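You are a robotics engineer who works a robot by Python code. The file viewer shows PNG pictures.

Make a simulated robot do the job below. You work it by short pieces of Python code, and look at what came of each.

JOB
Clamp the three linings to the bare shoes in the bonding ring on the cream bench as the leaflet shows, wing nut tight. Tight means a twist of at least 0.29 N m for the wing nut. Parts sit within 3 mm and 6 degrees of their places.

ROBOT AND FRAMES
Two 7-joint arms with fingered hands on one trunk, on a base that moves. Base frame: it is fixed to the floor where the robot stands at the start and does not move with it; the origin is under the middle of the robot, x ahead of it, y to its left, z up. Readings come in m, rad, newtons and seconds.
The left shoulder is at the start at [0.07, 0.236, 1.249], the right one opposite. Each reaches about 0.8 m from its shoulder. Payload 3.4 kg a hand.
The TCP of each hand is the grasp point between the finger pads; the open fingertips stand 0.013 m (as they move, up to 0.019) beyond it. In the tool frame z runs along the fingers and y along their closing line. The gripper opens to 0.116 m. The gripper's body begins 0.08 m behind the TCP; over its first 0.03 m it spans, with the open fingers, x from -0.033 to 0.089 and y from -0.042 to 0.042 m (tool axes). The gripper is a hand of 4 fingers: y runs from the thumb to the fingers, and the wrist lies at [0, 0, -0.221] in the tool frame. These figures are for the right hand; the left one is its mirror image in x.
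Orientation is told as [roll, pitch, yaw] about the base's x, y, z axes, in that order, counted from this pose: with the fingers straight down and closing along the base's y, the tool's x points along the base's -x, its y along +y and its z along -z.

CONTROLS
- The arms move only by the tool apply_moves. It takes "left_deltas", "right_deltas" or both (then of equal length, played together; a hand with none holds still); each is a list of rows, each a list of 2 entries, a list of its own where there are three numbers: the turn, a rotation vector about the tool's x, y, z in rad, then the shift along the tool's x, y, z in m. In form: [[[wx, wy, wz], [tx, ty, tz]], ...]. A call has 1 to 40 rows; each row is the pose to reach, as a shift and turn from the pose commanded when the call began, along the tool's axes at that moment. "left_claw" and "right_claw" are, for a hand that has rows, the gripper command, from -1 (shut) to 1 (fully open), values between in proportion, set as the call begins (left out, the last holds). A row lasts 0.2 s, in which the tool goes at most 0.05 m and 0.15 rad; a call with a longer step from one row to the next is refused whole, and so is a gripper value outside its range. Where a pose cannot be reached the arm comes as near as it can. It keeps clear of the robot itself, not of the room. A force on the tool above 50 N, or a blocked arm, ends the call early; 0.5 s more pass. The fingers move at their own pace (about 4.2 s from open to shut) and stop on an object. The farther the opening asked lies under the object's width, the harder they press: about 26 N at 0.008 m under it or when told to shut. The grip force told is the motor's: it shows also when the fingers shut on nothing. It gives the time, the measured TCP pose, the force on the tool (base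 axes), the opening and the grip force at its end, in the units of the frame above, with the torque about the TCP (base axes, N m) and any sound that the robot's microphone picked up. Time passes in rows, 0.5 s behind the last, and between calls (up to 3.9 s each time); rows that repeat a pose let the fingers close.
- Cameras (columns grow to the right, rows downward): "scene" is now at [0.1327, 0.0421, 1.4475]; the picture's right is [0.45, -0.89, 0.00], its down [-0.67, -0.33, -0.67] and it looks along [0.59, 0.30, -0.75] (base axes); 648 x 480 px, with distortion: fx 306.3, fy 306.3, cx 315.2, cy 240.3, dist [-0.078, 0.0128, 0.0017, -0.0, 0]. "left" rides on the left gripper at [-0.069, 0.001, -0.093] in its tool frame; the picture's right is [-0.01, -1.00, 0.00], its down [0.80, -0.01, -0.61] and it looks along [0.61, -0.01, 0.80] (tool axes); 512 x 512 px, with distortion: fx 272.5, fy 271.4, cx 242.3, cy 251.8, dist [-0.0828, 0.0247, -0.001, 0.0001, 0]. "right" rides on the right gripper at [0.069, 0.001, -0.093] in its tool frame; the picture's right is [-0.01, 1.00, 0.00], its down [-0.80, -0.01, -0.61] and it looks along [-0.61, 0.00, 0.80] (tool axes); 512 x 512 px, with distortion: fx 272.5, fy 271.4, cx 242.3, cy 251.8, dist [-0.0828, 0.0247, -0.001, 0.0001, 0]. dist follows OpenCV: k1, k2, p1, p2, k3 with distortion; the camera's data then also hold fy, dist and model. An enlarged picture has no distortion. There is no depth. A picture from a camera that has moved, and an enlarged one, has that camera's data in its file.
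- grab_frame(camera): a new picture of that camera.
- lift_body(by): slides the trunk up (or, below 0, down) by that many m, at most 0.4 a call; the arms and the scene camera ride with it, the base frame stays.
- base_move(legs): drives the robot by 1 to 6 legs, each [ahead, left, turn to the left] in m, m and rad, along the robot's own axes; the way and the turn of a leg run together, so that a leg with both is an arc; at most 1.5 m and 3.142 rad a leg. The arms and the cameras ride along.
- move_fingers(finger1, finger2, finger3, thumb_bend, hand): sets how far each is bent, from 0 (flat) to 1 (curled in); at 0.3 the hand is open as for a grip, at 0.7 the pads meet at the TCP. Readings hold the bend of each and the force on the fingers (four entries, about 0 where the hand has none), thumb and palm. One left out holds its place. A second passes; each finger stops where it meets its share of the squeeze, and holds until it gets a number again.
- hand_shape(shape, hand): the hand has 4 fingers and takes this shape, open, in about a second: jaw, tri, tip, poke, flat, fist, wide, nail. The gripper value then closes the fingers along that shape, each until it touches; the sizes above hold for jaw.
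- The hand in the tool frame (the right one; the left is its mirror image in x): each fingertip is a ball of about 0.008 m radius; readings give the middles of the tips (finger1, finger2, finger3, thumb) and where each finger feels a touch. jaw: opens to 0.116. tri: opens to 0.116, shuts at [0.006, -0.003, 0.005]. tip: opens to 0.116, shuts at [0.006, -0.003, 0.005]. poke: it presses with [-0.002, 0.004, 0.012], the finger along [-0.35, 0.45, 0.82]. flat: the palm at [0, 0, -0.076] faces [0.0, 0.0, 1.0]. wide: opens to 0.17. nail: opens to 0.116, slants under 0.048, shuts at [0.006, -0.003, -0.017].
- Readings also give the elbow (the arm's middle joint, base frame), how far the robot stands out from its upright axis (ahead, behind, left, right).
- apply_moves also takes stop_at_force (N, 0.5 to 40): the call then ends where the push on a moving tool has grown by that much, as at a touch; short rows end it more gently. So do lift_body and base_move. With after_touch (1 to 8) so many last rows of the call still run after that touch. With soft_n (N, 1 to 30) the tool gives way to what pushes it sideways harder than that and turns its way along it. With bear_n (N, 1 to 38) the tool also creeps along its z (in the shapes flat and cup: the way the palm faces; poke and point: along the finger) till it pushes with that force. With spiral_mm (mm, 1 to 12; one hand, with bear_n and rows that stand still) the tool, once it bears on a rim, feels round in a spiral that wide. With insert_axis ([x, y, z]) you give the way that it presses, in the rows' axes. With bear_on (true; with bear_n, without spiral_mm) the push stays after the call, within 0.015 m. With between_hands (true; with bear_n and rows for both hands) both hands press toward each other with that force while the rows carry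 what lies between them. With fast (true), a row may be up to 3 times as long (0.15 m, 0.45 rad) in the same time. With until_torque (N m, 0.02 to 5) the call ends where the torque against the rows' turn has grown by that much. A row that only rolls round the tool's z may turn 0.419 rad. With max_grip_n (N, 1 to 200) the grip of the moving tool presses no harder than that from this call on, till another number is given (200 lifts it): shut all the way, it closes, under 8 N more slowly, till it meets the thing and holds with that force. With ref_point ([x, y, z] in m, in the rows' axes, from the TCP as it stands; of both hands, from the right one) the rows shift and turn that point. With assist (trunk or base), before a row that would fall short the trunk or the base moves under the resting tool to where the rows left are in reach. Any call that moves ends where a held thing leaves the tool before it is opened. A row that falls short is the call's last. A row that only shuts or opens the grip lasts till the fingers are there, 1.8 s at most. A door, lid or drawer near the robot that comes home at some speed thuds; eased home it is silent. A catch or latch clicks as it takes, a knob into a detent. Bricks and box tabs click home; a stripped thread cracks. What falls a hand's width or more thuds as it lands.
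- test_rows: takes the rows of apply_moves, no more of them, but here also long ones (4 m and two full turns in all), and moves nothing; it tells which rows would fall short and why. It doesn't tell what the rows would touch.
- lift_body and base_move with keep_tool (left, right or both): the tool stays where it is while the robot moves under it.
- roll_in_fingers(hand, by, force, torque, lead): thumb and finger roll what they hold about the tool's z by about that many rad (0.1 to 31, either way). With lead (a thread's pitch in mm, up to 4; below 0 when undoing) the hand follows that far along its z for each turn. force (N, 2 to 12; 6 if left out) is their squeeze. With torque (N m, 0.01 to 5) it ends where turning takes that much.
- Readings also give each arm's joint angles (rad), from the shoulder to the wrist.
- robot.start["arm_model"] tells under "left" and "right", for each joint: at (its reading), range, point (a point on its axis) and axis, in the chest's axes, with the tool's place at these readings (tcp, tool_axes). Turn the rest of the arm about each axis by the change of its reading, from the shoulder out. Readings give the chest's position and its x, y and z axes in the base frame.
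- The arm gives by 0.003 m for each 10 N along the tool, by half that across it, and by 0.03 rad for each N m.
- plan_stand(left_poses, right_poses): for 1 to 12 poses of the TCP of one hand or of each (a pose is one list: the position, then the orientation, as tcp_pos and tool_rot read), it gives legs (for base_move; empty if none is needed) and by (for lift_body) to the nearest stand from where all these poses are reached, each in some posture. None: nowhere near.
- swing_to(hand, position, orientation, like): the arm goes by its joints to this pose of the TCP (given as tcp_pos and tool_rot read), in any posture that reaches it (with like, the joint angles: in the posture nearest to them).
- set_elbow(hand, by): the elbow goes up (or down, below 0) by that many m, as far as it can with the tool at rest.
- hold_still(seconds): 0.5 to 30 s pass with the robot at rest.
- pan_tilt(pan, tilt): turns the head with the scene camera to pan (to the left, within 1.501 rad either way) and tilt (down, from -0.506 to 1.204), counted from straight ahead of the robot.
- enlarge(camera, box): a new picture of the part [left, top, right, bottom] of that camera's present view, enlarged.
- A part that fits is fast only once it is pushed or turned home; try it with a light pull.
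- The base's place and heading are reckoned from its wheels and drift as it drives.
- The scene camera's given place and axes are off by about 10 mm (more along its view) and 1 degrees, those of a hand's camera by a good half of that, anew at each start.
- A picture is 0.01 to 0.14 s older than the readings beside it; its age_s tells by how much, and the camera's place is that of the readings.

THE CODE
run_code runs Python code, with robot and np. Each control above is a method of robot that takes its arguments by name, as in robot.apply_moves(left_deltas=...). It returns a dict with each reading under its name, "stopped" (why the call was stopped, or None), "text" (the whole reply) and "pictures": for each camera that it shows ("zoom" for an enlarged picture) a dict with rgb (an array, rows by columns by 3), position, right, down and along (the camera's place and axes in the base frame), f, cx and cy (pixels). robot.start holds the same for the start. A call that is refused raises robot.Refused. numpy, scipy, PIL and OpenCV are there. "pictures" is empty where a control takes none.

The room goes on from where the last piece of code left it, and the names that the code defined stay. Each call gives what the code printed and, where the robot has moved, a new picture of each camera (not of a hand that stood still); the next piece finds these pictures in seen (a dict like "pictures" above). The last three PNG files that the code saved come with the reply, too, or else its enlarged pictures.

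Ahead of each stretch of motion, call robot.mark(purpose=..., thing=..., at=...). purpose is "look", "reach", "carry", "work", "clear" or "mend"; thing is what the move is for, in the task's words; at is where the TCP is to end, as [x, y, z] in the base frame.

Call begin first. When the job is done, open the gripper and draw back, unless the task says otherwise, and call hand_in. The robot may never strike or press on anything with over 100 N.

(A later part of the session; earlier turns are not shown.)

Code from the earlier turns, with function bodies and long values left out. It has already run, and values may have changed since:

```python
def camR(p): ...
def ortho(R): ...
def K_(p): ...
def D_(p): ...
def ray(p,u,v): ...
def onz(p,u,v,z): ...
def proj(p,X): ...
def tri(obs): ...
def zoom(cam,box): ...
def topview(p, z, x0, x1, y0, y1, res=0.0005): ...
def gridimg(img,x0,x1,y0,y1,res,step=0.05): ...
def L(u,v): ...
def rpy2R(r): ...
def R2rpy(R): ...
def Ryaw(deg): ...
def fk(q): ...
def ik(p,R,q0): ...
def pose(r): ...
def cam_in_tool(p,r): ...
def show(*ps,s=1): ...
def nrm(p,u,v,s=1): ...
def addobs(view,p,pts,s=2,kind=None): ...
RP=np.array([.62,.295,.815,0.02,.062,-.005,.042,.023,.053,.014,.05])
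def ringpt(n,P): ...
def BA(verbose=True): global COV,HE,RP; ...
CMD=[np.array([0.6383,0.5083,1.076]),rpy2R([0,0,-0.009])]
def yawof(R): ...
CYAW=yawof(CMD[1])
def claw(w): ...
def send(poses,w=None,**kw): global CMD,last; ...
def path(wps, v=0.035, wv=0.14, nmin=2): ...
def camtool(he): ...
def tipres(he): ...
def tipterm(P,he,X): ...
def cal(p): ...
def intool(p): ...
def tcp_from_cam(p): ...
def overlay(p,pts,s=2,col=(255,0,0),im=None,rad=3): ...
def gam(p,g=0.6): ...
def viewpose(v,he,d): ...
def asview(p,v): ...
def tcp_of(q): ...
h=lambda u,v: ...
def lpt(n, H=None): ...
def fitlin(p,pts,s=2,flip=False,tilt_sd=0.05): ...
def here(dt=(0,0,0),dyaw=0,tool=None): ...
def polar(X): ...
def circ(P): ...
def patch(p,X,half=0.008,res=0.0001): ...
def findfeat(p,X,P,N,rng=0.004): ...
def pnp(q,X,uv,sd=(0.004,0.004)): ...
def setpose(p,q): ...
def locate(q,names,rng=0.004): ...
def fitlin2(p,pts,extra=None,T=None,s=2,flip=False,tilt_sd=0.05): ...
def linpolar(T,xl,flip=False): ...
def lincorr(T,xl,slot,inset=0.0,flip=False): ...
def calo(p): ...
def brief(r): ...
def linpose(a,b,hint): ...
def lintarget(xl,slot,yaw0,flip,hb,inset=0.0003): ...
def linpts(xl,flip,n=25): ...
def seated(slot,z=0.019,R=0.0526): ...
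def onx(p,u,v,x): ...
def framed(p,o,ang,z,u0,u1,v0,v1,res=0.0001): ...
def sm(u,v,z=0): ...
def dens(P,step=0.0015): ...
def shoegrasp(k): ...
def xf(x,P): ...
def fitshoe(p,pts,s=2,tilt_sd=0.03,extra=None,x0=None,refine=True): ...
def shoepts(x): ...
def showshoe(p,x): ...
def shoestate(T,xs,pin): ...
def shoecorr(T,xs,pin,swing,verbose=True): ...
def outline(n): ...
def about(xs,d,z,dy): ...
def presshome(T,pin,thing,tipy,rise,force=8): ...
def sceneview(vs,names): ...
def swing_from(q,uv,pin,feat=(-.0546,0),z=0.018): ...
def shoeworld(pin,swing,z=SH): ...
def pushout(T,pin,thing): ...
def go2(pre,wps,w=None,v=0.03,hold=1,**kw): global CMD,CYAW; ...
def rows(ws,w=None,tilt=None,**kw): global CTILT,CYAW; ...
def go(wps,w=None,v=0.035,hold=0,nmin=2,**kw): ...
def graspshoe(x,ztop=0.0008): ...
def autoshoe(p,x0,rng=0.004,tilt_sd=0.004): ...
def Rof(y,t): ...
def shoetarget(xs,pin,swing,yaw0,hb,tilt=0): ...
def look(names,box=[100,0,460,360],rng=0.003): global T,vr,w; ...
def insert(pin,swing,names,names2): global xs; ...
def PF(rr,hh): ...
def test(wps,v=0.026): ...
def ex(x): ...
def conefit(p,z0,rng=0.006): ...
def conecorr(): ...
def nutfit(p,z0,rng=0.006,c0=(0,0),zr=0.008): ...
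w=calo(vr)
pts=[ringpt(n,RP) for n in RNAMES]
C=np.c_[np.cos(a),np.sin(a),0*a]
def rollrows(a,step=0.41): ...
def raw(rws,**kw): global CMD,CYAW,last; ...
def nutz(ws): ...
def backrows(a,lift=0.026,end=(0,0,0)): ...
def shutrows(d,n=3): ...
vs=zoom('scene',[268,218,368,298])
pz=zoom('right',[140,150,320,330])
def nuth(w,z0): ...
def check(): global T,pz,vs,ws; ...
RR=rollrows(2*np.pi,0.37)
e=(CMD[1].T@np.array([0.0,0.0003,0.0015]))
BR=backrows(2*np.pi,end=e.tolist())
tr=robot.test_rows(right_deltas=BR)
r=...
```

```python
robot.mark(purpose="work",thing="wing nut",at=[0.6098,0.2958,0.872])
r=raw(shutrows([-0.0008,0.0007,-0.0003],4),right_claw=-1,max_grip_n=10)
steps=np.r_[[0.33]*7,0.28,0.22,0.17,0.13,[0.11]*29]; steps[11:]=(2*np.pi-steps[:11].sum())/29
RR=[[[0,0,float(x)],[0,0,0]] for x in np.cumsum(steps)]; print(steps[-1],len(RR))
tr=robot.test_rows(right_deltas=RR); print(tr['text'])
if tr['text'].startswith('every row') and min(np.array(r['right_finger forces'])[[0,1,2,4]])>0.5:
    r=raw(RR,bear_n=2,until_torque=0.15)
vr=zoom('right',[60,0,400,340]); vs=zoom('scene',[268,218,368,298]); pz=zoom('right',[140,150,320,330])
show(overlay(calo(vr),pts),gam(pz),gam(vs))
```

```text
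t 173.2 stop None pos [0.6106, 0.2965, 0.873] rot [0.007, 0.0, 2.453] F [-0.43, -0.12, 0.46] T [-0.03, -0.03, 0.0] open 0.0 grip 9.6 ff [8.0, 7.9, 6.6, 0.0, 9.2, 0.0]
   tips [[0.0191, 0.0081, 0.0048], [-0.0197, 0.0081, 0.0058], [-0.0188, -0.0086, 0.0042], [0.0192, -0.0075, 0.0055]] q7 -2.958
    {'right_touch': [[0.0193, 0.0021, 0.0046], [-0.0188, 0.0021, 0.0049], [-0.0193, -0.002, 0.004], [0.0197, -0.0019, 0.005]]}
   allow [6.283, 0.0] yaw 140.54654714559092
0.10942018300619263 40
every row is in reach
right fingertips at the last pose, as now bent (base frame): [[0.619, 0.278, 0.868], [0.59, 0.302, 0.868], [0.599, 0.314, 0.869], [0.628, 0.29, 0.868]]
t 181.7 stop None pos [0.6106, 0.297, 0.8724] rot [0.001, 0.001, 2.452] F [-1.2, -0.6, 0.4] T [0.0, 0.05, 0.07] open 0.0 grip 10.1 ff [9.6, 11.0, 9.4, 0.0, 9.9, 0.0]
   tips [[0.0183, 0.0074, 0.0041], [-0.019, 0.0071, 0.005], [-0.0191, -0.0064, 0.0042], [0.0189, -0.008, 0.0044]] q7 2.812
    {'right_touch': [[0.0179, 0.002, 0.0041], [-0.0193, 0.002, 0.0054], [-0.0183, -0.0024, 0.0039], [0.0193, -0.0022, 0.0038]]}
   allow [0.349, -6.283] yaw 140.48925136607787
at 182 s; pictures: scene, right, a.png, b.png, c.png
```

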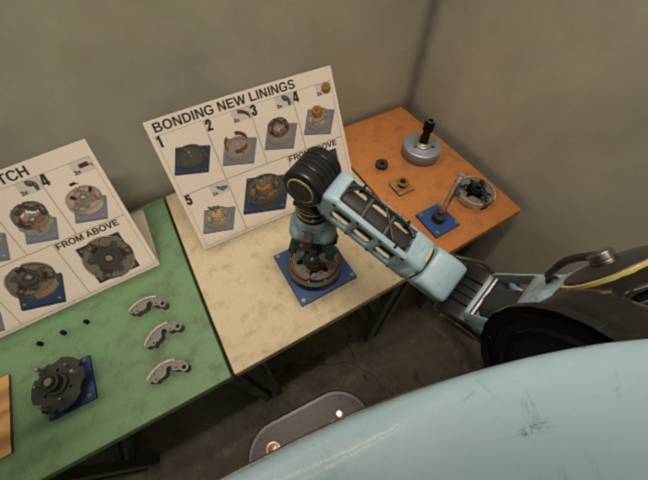

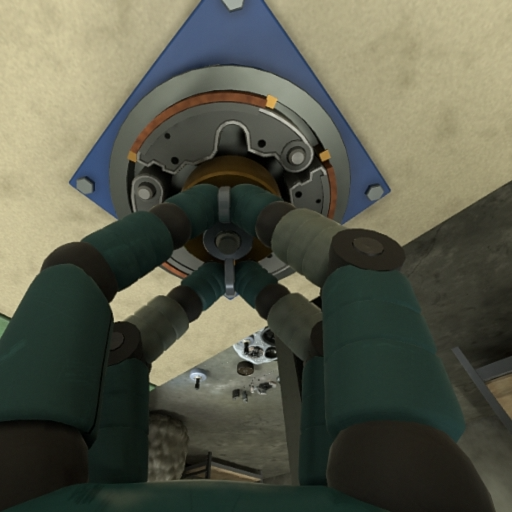

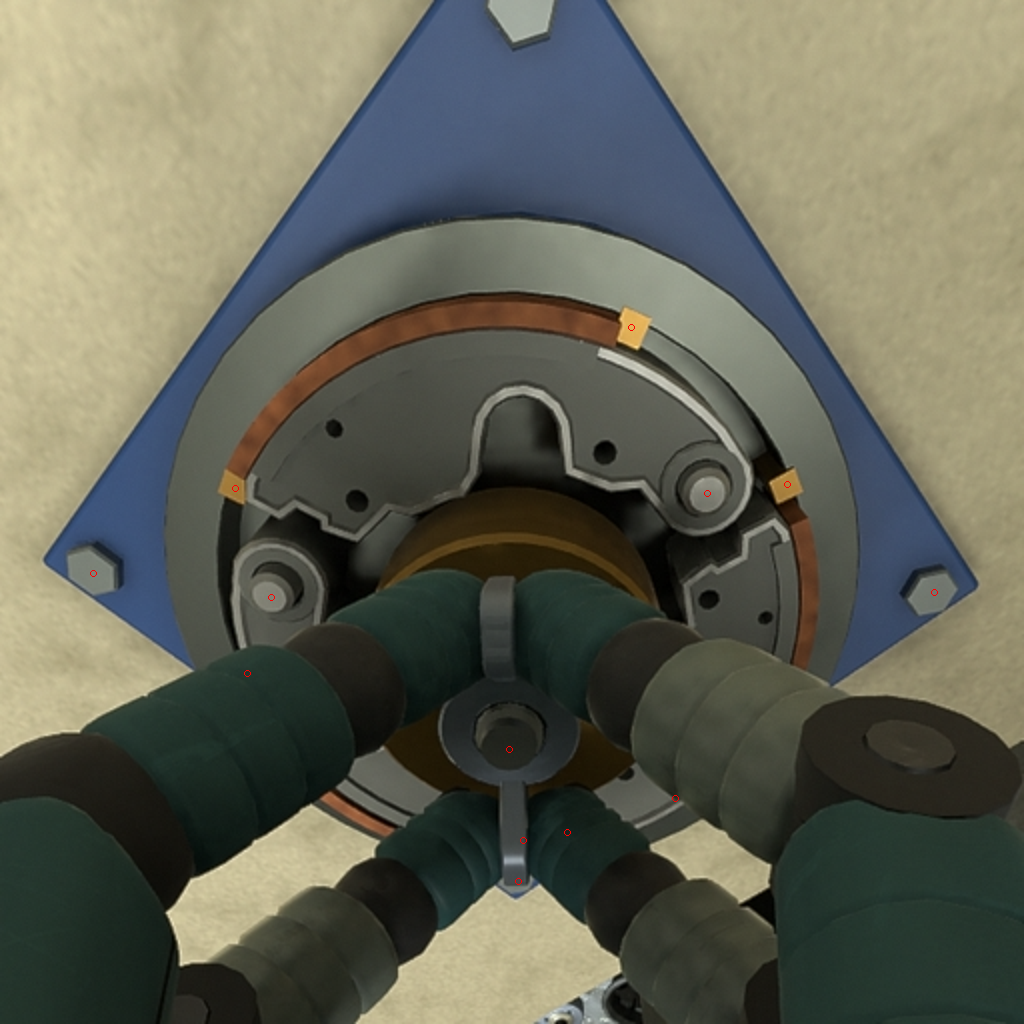

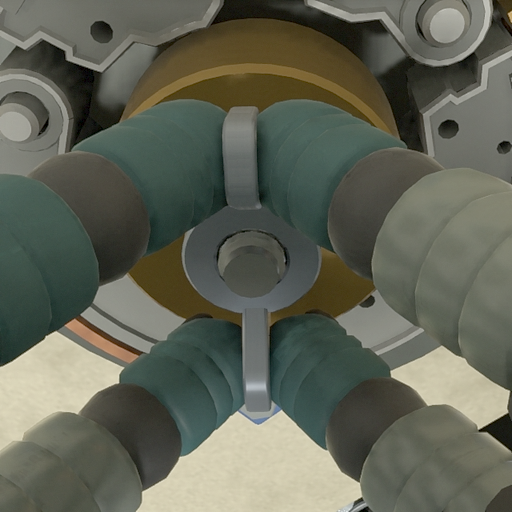

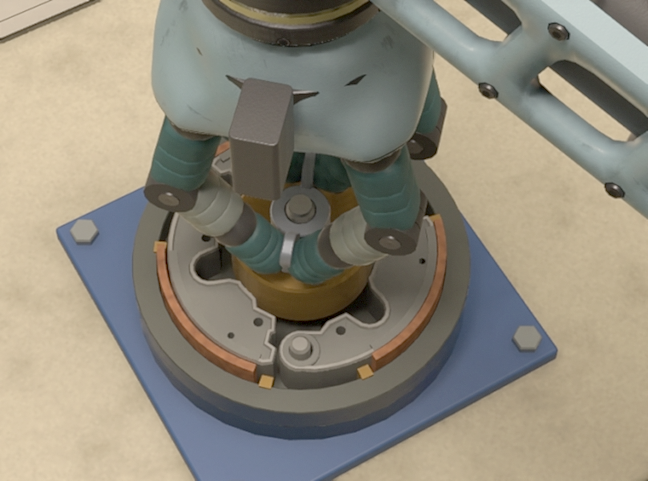

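```python
check(); print(nuth(w,0.8652))
ws=sceneview(vs,['bBL','bFR','p150','l56','l137','l176']); print(nuth(ws,0.8652))
```

```text
[0.3544, 0.1549, 0.9993] [0.265, 0.328, -0.447, 1.895, 0.438, -1.967, 2.812]
{'bBL': (0.77, [-0.1, 0.1]), 'bFR': (0.84, [0.1, 0.0]), 'l296': (0.92, [-0.3, -0.3]), 'l257': (1.16, [0.3, 0.1]), 'p270': (1.02, [-0.3, 0.1]), 'p30': (0.86, [0.1, 0.0]), 'l17': (0.8, [0.2, -0.0])}
[-0.0006  0.      0.872 ] [-0.0033 -0.0026  0.0015]
(np.float64(45.42026697360624), array([0., 0.]), np.float64(0.6161229743005042))
{'bBL': (0.63, [-0.0, 0.1]), 'bFR': (0.6, [-0.0, 0.1]), 'p150': (0.73, [-0.1, -0.0]), 'l56': (0.7, [0.0, -0.0]), 'l137': (0.96, [0.1, -0.1]), 'l176': (0.92, [0.1, 0.0])}
(np.float64(45.667972760849), array([0.1708, 0.3611]), np.float64(0.43590757227074084))
at 182 s; pictures: 352_zoom.png, 353_zoom.png, 354_zoom.png
```

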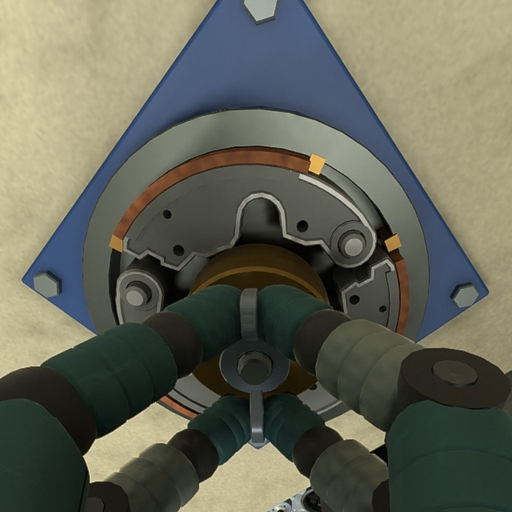

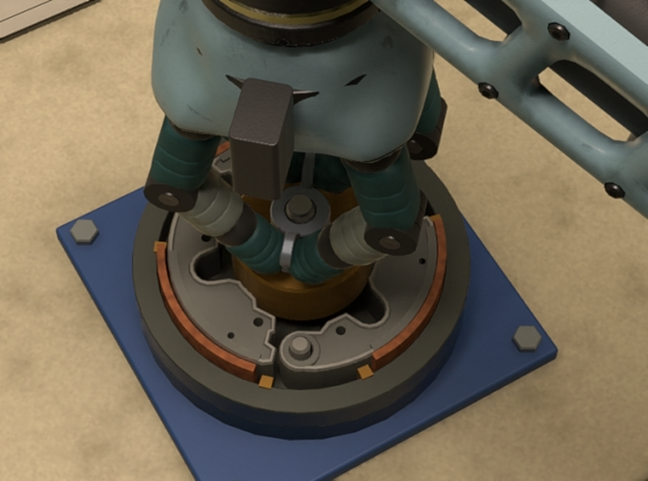

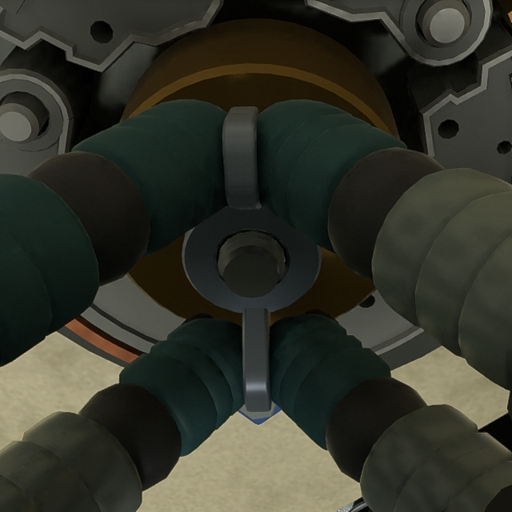

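```python
e=(CMD[1].T@np.array([0.0,0.0,0.0008]))
BR=backrows(np.pi,end=e.tolist())
tr=robot.test_rows(right_deltas=BR); print(tr['text'])
if tr['text'].startswith('every row'):
    robot.mark(purpose="reach",thing="wing nut",at=[0.6106,0.297,0.873])
    r=raw(BR,right_claw=claw(0.02))
    NM=['bBL','bFR','l56','l137','l176','p150']
    check()
    print(nuth(w,0.8652))
    show(overlay(w,pts),gam(pz),gam(vs))
```

```text
every row is in reach
right fingertips at the last pose, as now bent (base frame): [[0.599, 0.314, 0.868], [0.629, 0.29, 0.867], [0.62, 0.279, 0.868], [0.59, 0.302, 0.868]]
t 185.8 stop None pos [0.6124, 0.2965, 0.8729] rot [-0.006, 0.001, -0.691] F [0.0, -0.4, -0.3] T [0.02, -0.01, 0.0] open 0.0201 grip 0.1 ff [0.0, 0.0, 0.1, 0.1, 0.1, 0.1]
   tips [[0.0184, 0.0183, 0.0053], [-0.0187, 0.0191, 0.005], [-0.0186, -0.018, 0.0033], [0.0194, -0.0175, 0.0044]] q7 0.094
   allow [3.491, -3.142] yaw -39.59138364353988
[0.4184, 0.0617, 1.1025] [0.78, 0.766, -1.131, 1.883, 1.009, -1.593, 0.094]
{'bBL': (0.74, [-0.1, 0.0]), 'bFR': (0.69, [0.0, -0.1]), 'l56': (0.68, [4.5, -11.3]), 'l137': (1.1, [-0.3, -0.1]), 'l176': (1.1, [-0.1, -0.0]), 'p150': (1.17, [0.2, 0.2])}
[0.001  0.0017 0.8722] [-0.0043  0.0026  0.0042]
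(np.float64(45.21801118134305), array([-0.0022, -0.0021]), np.float64(0.6545440682193115))
at 186 s; pictures: scene, right, a.png, b.png, c.png
```

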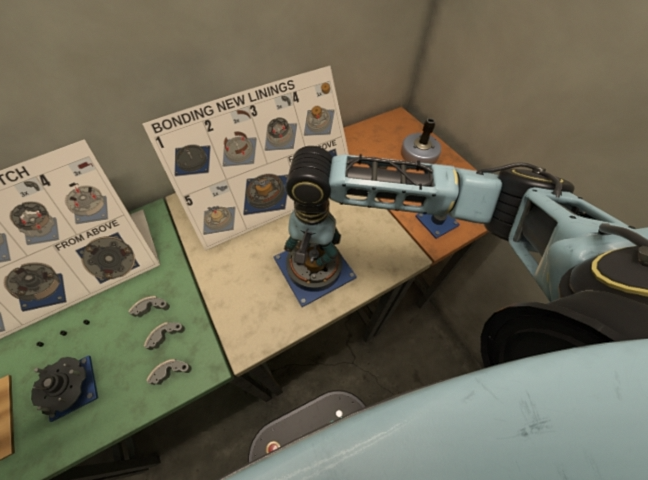

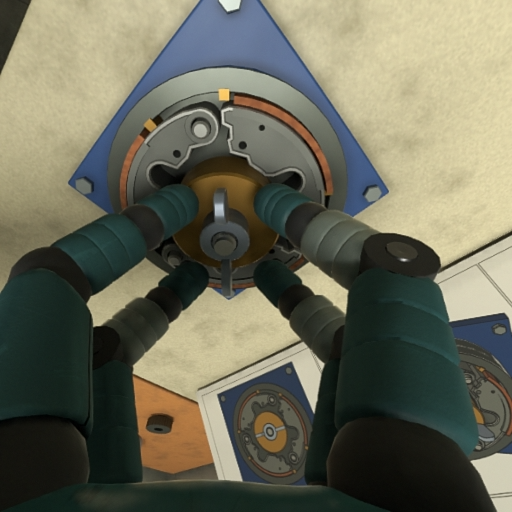

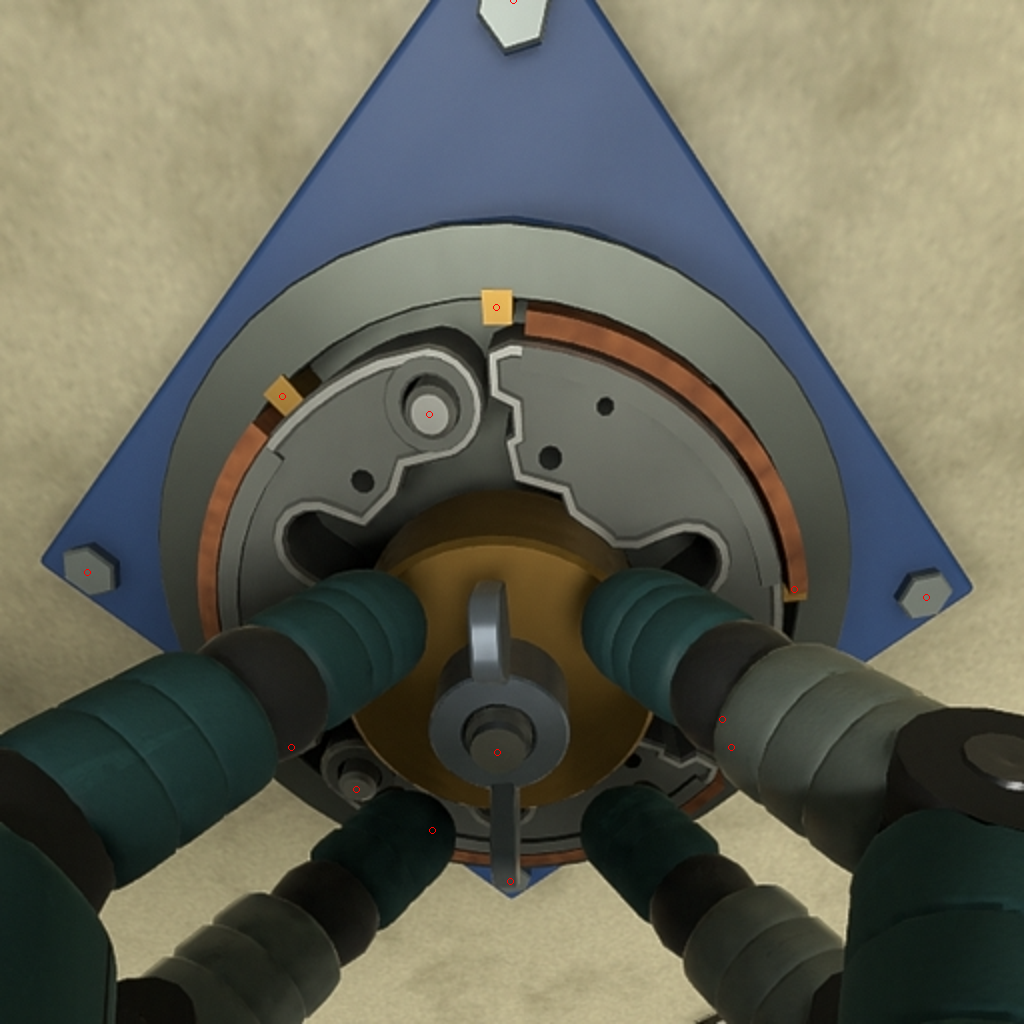

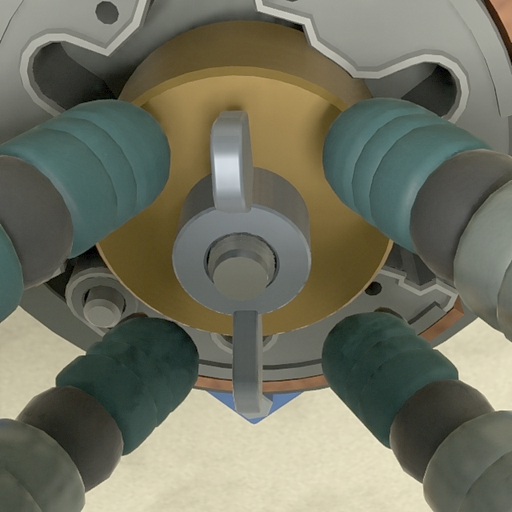

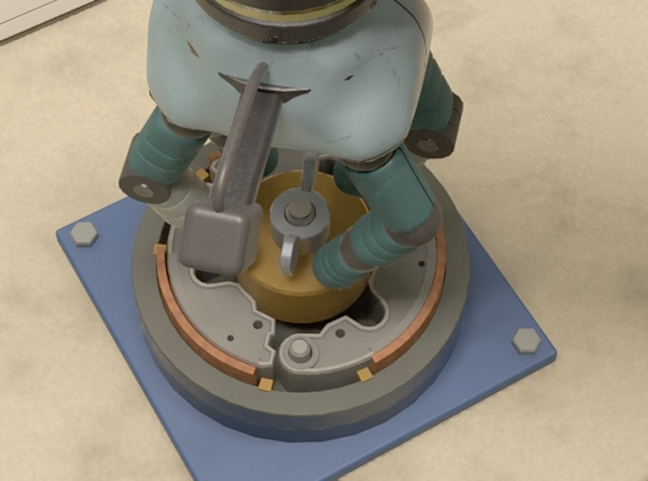

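```python
def full(w,s=2):
    g={**w,'rgb':np.array(gam(w))}
    L=np.vstack([seated(sl,0.019,R) for sl in (96.5,216.5,336.5) for R in (0.0500,0.0545)])
    S=np.vstack([shoeworld(p,0) for p in (30,150,270)])
    im=overlay(g,L,s=s,rad=2,col=(0,255,0)); return overlay(g,S[::2],s=s,rad=1,im=im,col=(255,0,255))
T=look(['bBL','bFR','l137','l176','p150','bFL'],box=[60,0,400,340],rng=0.004)
ws=sceneview(vs,['bBL','bFR','p150','l56','l137','l176'])
show(full(w),full(ws))
```

```text
{'bBL': (0.76, [-0.1, -0.1]), 'bFR': (0.71, [0.1, 0.1]), 'l137': (1.12, [-0.3, -0.1]), 'l176': (1.13, [-0.1, 0.0]), 'p150': (1.2, [0.2, 0.1]), 'bFL': (0.9, [0.1, -0.1])}
{'bBL': (0.68, [0.0, 0.1]), 'bFR': (0.67, [0.0, 0.1]), 'p150': (0.78, [-0.1, -0.1]), 'l56': (0.63, [0.1, -0.1]), 'l137': (1.0, [0.0, 0.2]), 'l176': (0.94, [-0.0, -0.1])}
at 186 s; pictures: a.png, b.png
```

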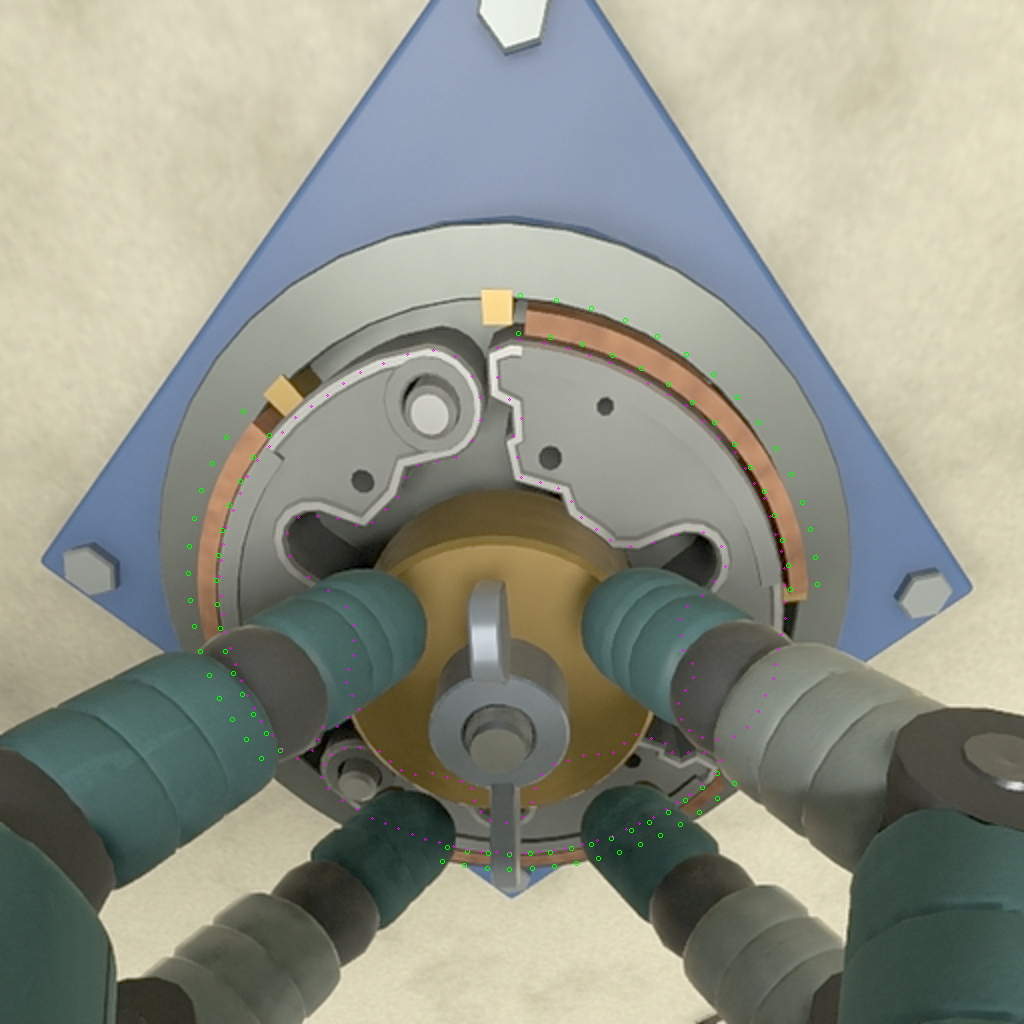

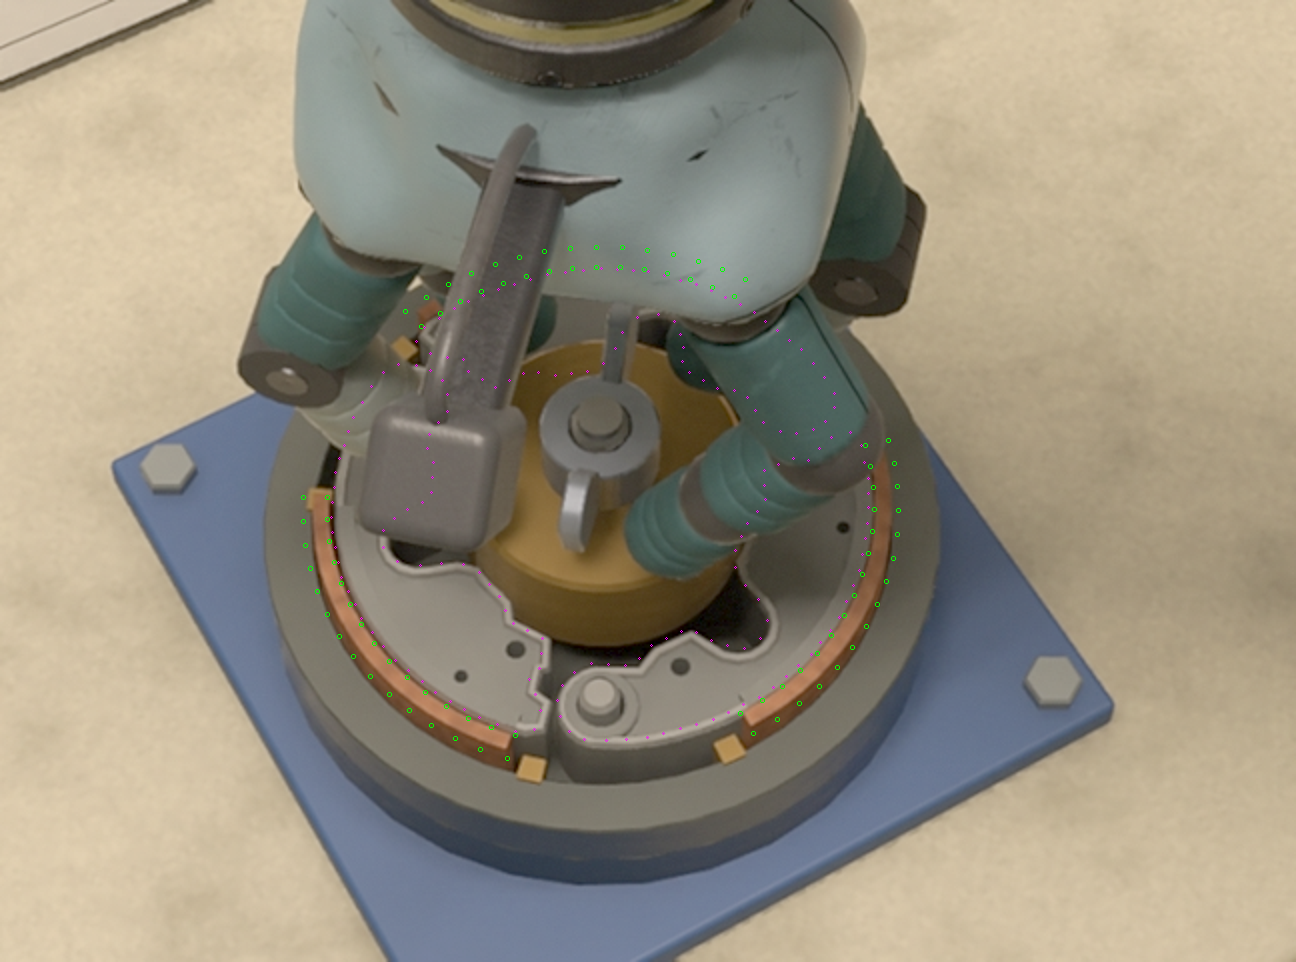

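```python
robot.mark(purpose="work",thing="wing nut",at=[0.6112,0.2952,0.8725])
r=raw(shutrows([-0.0008,-0.0014,0.0],4),right_claw=-1,max_grip_n=14)
y0=CYAW
RR=rollrows(3.2,0.085)
tr=robot.test_rows(right_deltas=RR); print(tr['text'])
if tr['text'].startswith('every row') and min(np.array(r['right_finger forces'])[[0,1,2,4]])>0.5:
    r=raw(RR,until_torque=0.25)
vr=zoom('right',[60,0,400,340]); vs=zoom('scene',[268,218,368,298]); pz=zoom('right',[140,150,320,330])
show(overlay(calo(vr),pts),gam(pz),gam(vs))
```

```text
t 187.2 stop None pos [0.61, 0.295, 0.8736] rot [-0.006, -0.001, -0.691] F [0.16, 0.16, 0.15] T [0.04, 0.02, 0.03] open 0.0004 grip 13.7 ff [4.3, 5.6, 3.9, 0.1, 5.3, 0.1]
   tips [[0.0193, 0.0079, 0.0051], [-0.0193, 0.008, 0.0049], [-0.0195, -0.0081, 0.0039], [0.0191, -0.0085, 0.0035]] q7 0.096
    {'right_touch': [[0.0189, 0.0018, 0.0049], [-0.0189, 0.0014, 0.0049], [-0.0187, -0.0022, 0.0047], [0.0189, -0.0022, 0.0041]]}
   allow [3.316, -3.142] yaw -39.591383643539885
every row is in reach
right fingertips at the last pose, as now bent (base frame): [[0.617, 0.276, 0.867], [0.589, 0.302, 0.867], [0.6, 0.314, 0.868], [0.628, 0.288, 0.868]]
t 191.3 stop stopped in row 17 (right hand): the torque grew by the amount asked; the commanded pose is now the measured one pos [0.6095, 0.2961, 0.8717] rot [0.004, 0.0, -2.04] F [2.5, -1.3, 0.7] T [-0.05, -0.03, 0.09] open 0.0 grip 13.6 ff [14.3, 15.0, 12.1, 0.0, 14.5, 0.1]
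   tips [[0.0186, 0.0074, 0.0045], [-0.0193, 0.008, 0.0049], [-0.0192, -0.0062, 0.0036], [0.0189, -0.0079, 0.005]] q7 1.381
    {'right_touch': [[0.0183, 0.0004, 0.0033], [-0.0185, 0.0028, 0.005], [-0.018, -0.0012, 0.0038], [0.0188, -0.0026, 0.0057]]}
   allow [2.094, -4.538] yaw -116.88339020668789
at 191 s; pictures: scene, right, a.png, b.png, c.png
```

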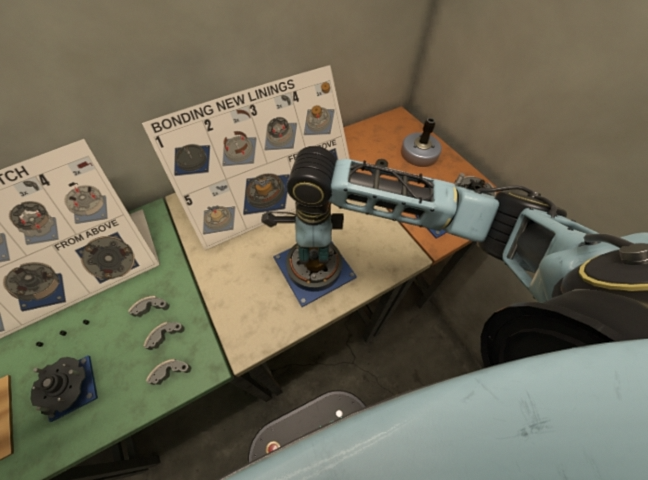

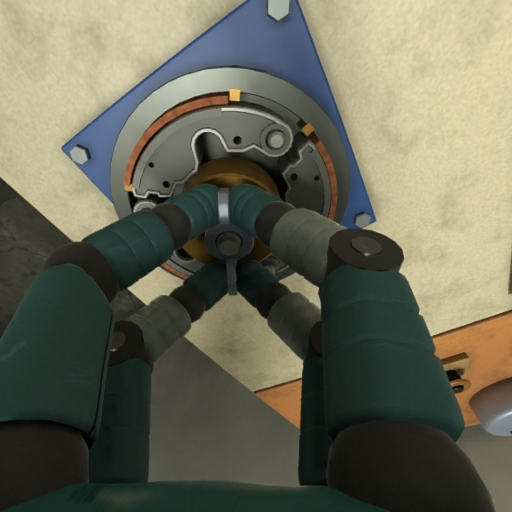

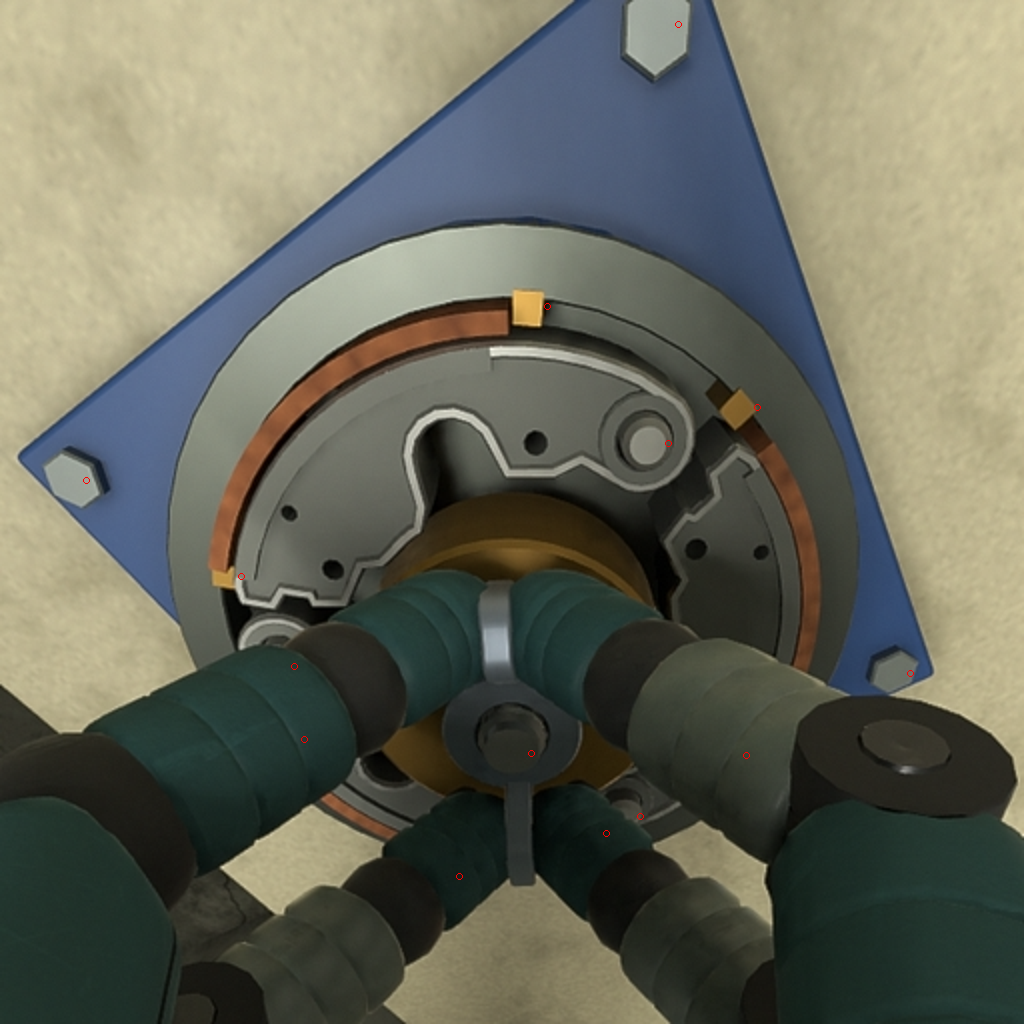

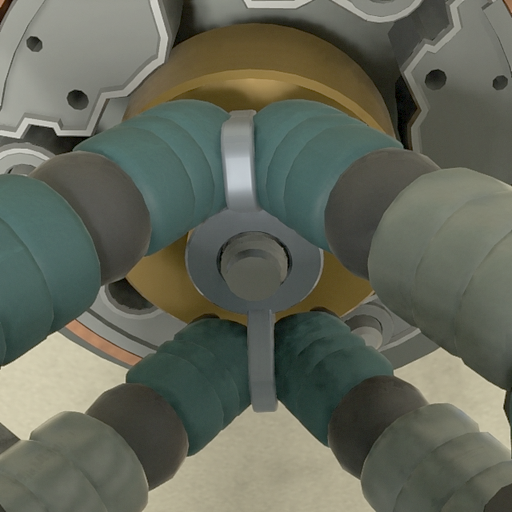

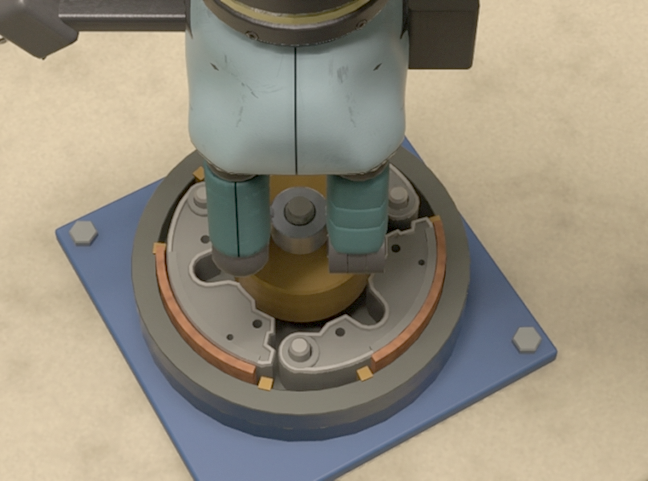

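```python
y1=CYAW
r=raw(rollrows(0.9,0.025),until_torque=0.35)
print('turned',y1-CYAW); print(r['text'][-400:])
vs=zoom('scene',[268,218,368,298]); pz=zoom('right',[140,150,320,330])
show(gam(pz),gam(vs))
```

```text
t 194.6 stop stopped in row 7 (right hand): the torque grew by the amount asked; the commanded pose is now the measured one pos [0.6098, 0.2961, 0.8718] rot [0.004, -0.004, -2.175] F [0.0, 0.8, 1.6] T [-0.01, -0.01, 0.29] open 0.0 grip 13.8 ff [10.9, 16.2, 10.2, 0.0, 18.0, 0.0]
   tips [[0.0188, 0.0057, 0.0042], [-0.0184, 0.0094, 0.0046], [-0.0192, -0.0062, 0.0036], [0.0191, -0.0093, 0.005]] q7 1.501
    {'right_touch': [[0.0188, 0.0005, 0.0042], [-0.019, 0.0041, 0.0047], [-0.0182, 0.0001, 0.0038], [0.019, -0.0037, 0.005]]}
   allow [1.92, -4.712] yaw -124.618320440954
turned 7.734930234266102
12]
trunk travel left (down, up): [-0.754, 0.186]
robot x, y, heading: [0.1928, 0.4675, -0.01]
stands out: [0.481, 0.263, 0.57, 0.468]
chest position: [0.1958, 0.4694, 1.2469]
chest axes: [[1.0, -0.0097, -0.0015], [0.0097, 1.0, -0.001], [0.0016, 0.001, 1.0]]
head pan, tilt: [-0.45, 1.002]
stopped in row 7 (right hand): the torque grew by the amount asked; the commanded pose is now the measured one
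at 195 s; pictures: scene, right, a.png, b.png
```

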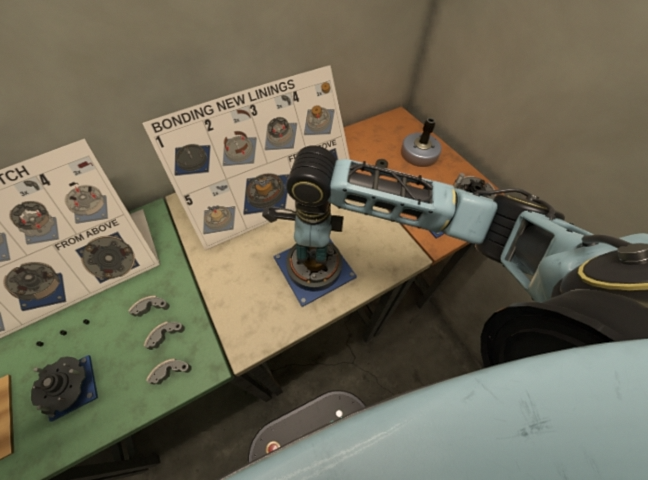

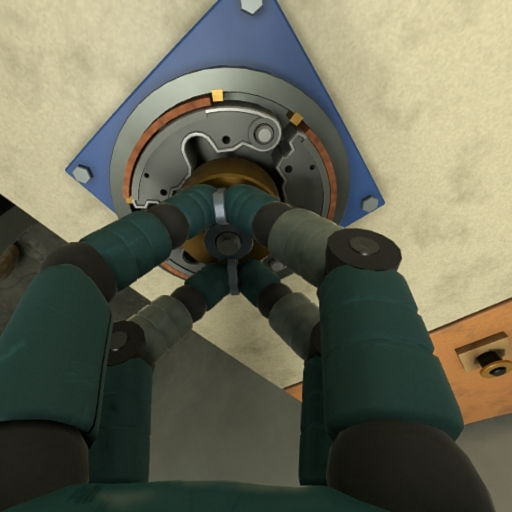

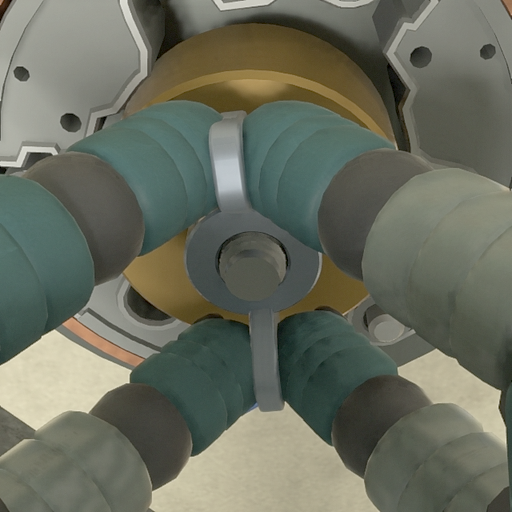

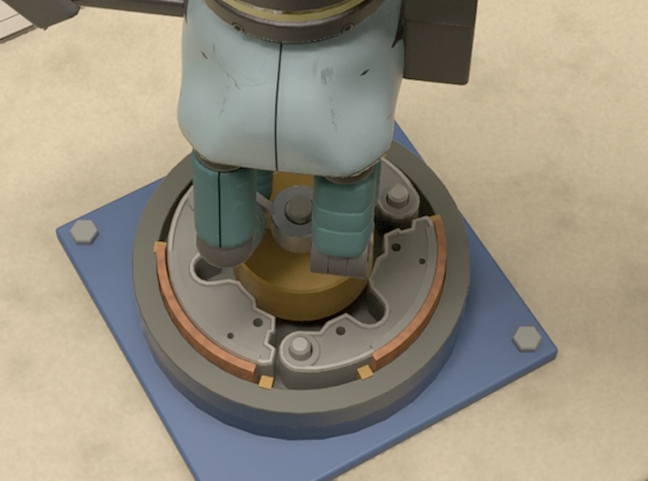

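```python
y1=CYAW
r=raw([[[0,0,x],[0,0,0]] for x in (0.02,0.04,0.055,0.055,0.055)])
print('turned',y1-CYAW)
tq=[]
for i in range(4):
    g=robot.grab_frame(camera='right'); tq.append(g.get('right_wrist_torque'))
print(tq)
pz=zoom('right',[140,150,320,330]); show(gam(pz))
```

```text
t 195.6 stop None pos [0.6098, 0.2961, 0.872] rot [0.004, -0.006, -2.222] F [1.04, -0.42, -0.07] T [-0.03, -0.01, 0.44] open 0.0 grip 14.2 ff [9.5, 18.6, 8.3, 0.0, 19.0, 0.1]
   tips [[0.0195, 0.0054, 0.0043], [-0.0187, 0.0086, 0.0054], [-0.0192, -0.0048, 0.0031], [0.0191, -0.0093, 0.005]] q7 1.548
    {'right_touch': [[0.0181, 0.0001, 0.0031], [-0.0183, 0.0048, 0.0046], [-0.0182, 0.0007, 0.0041], [0.0183, -0.0044, 0.005]]}
   allow [1.92, -4.712] yaw -127.3112220780689
turned 2.6929016371149004
[None, None, None, None]
at 196 s; pictures: scene, a.png
```

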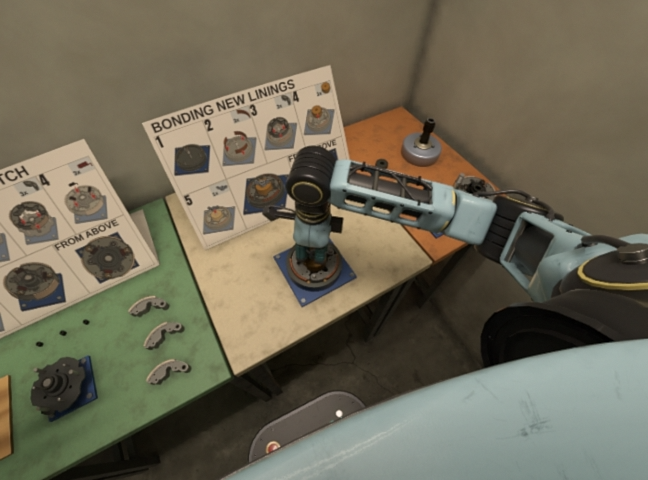

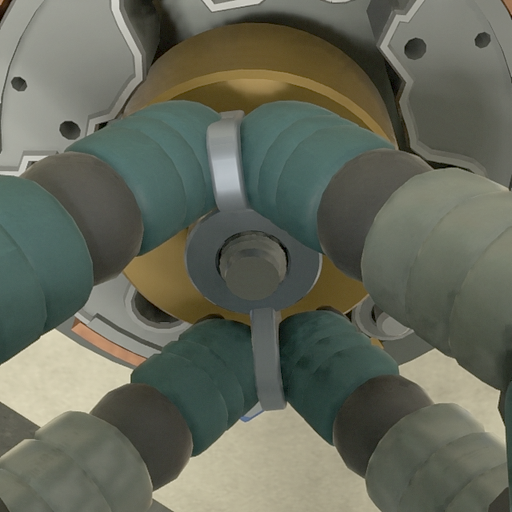

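```python
robot.mark(purpose="clear",thing="wing nut",at=[0.58,0.17,1.03])
r=raw([[[0,0,0],[0,0,0]],[[0,0,0],[0,0,-0.012]],[[0,0,0],[0,0,-0.035]],[[0,0,0],[0,0,-0.06]]],right_claw=claw(0.024))
vtop=zoom('right',[90,20,370,300])
p0=CMD[0].copy()
r=go([[p0[0]-0.005,p0[1]-0.03,0.99,CYAW],[0.58,0.17,1.03,CYAW]],w=0.116,v=0.03)
vs=zoom('scene',[268,218,368,298])
ws=sceneview(vs,['bBL','bFR','bBR','p30','p270','p150','l56','l137','l176','l17'])
print(nuth(ws,0.865))
show(gam(vtop),full(ws),gam(vs),s=1)
```

```text
t 197.8 stop None pos [0.6089, 0.2961, 0.9289] rot [0.005, -0.003, -2.233] F [-0.4, 0.4, 0.4] T [-0.01, 0.01, -0.01] open 0.0238 grip 0.0 ff [0.0, 0.0, 0.0, 0.0, 0.0, 0.1]
   tips [[0.0183, 0.0191, 0.0046], [-0.0195, 0.0202, 0.0046], [-0.0195, -0.0195, 0.005], [0.0173, -0.0197, 0.0047]] q7 1.618
   allow [1.396, -4.712] yaw -127.94147565271281
t 199.8 stop None pos [0.5793, 0.1675, 1.0332] rot [0.003, -0.001, -2.233] F [-0.8, 0.1, -0.7] T [-0.02, 0.01, 0.02] open 0.1147 grip 0.0 ff [0.0, 0.1, 0.0, 0.0, 0.0, 0.0]
   tips [[0.0191, 0.0669, 0.0047], [-0.0188, 0.0669, 0.004], [-0.0194, -0.0658, 0.0054], [0.0182, -0.0668, 0.0039]] q7 1.459
   meas-cmd mm [-0.7 -2.5  3.2] mrad [-2.6332 -1.7511  0.0015]
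{'bBL': (0.66, [0.1, 0.2]), 'bFR': (0.67, [0.0, 0.1]), 'bBR': (0.52, [-0.0, 0.1]), 'p30': (0.65, [-0.0, 0.1]), 'p270': (0.67, [-0.2, 0.0]), 'p150': (0.83, [-0.0, -0.0]), 'l56': (0.69, [0.3, -0.2]), 'l137': (1.01, [-0.1, 0.1]), 'l176': (0.99, [0.1, 0.0]), 'l17': (0.89, [-0.2, -0.4])}
(np.float64(44.98900982249254), array([0.0204, 0.0432]), np.float64(0.7041845612666408))
at 200 s; pictures: scene, right, a.png, b.png, c.png
```

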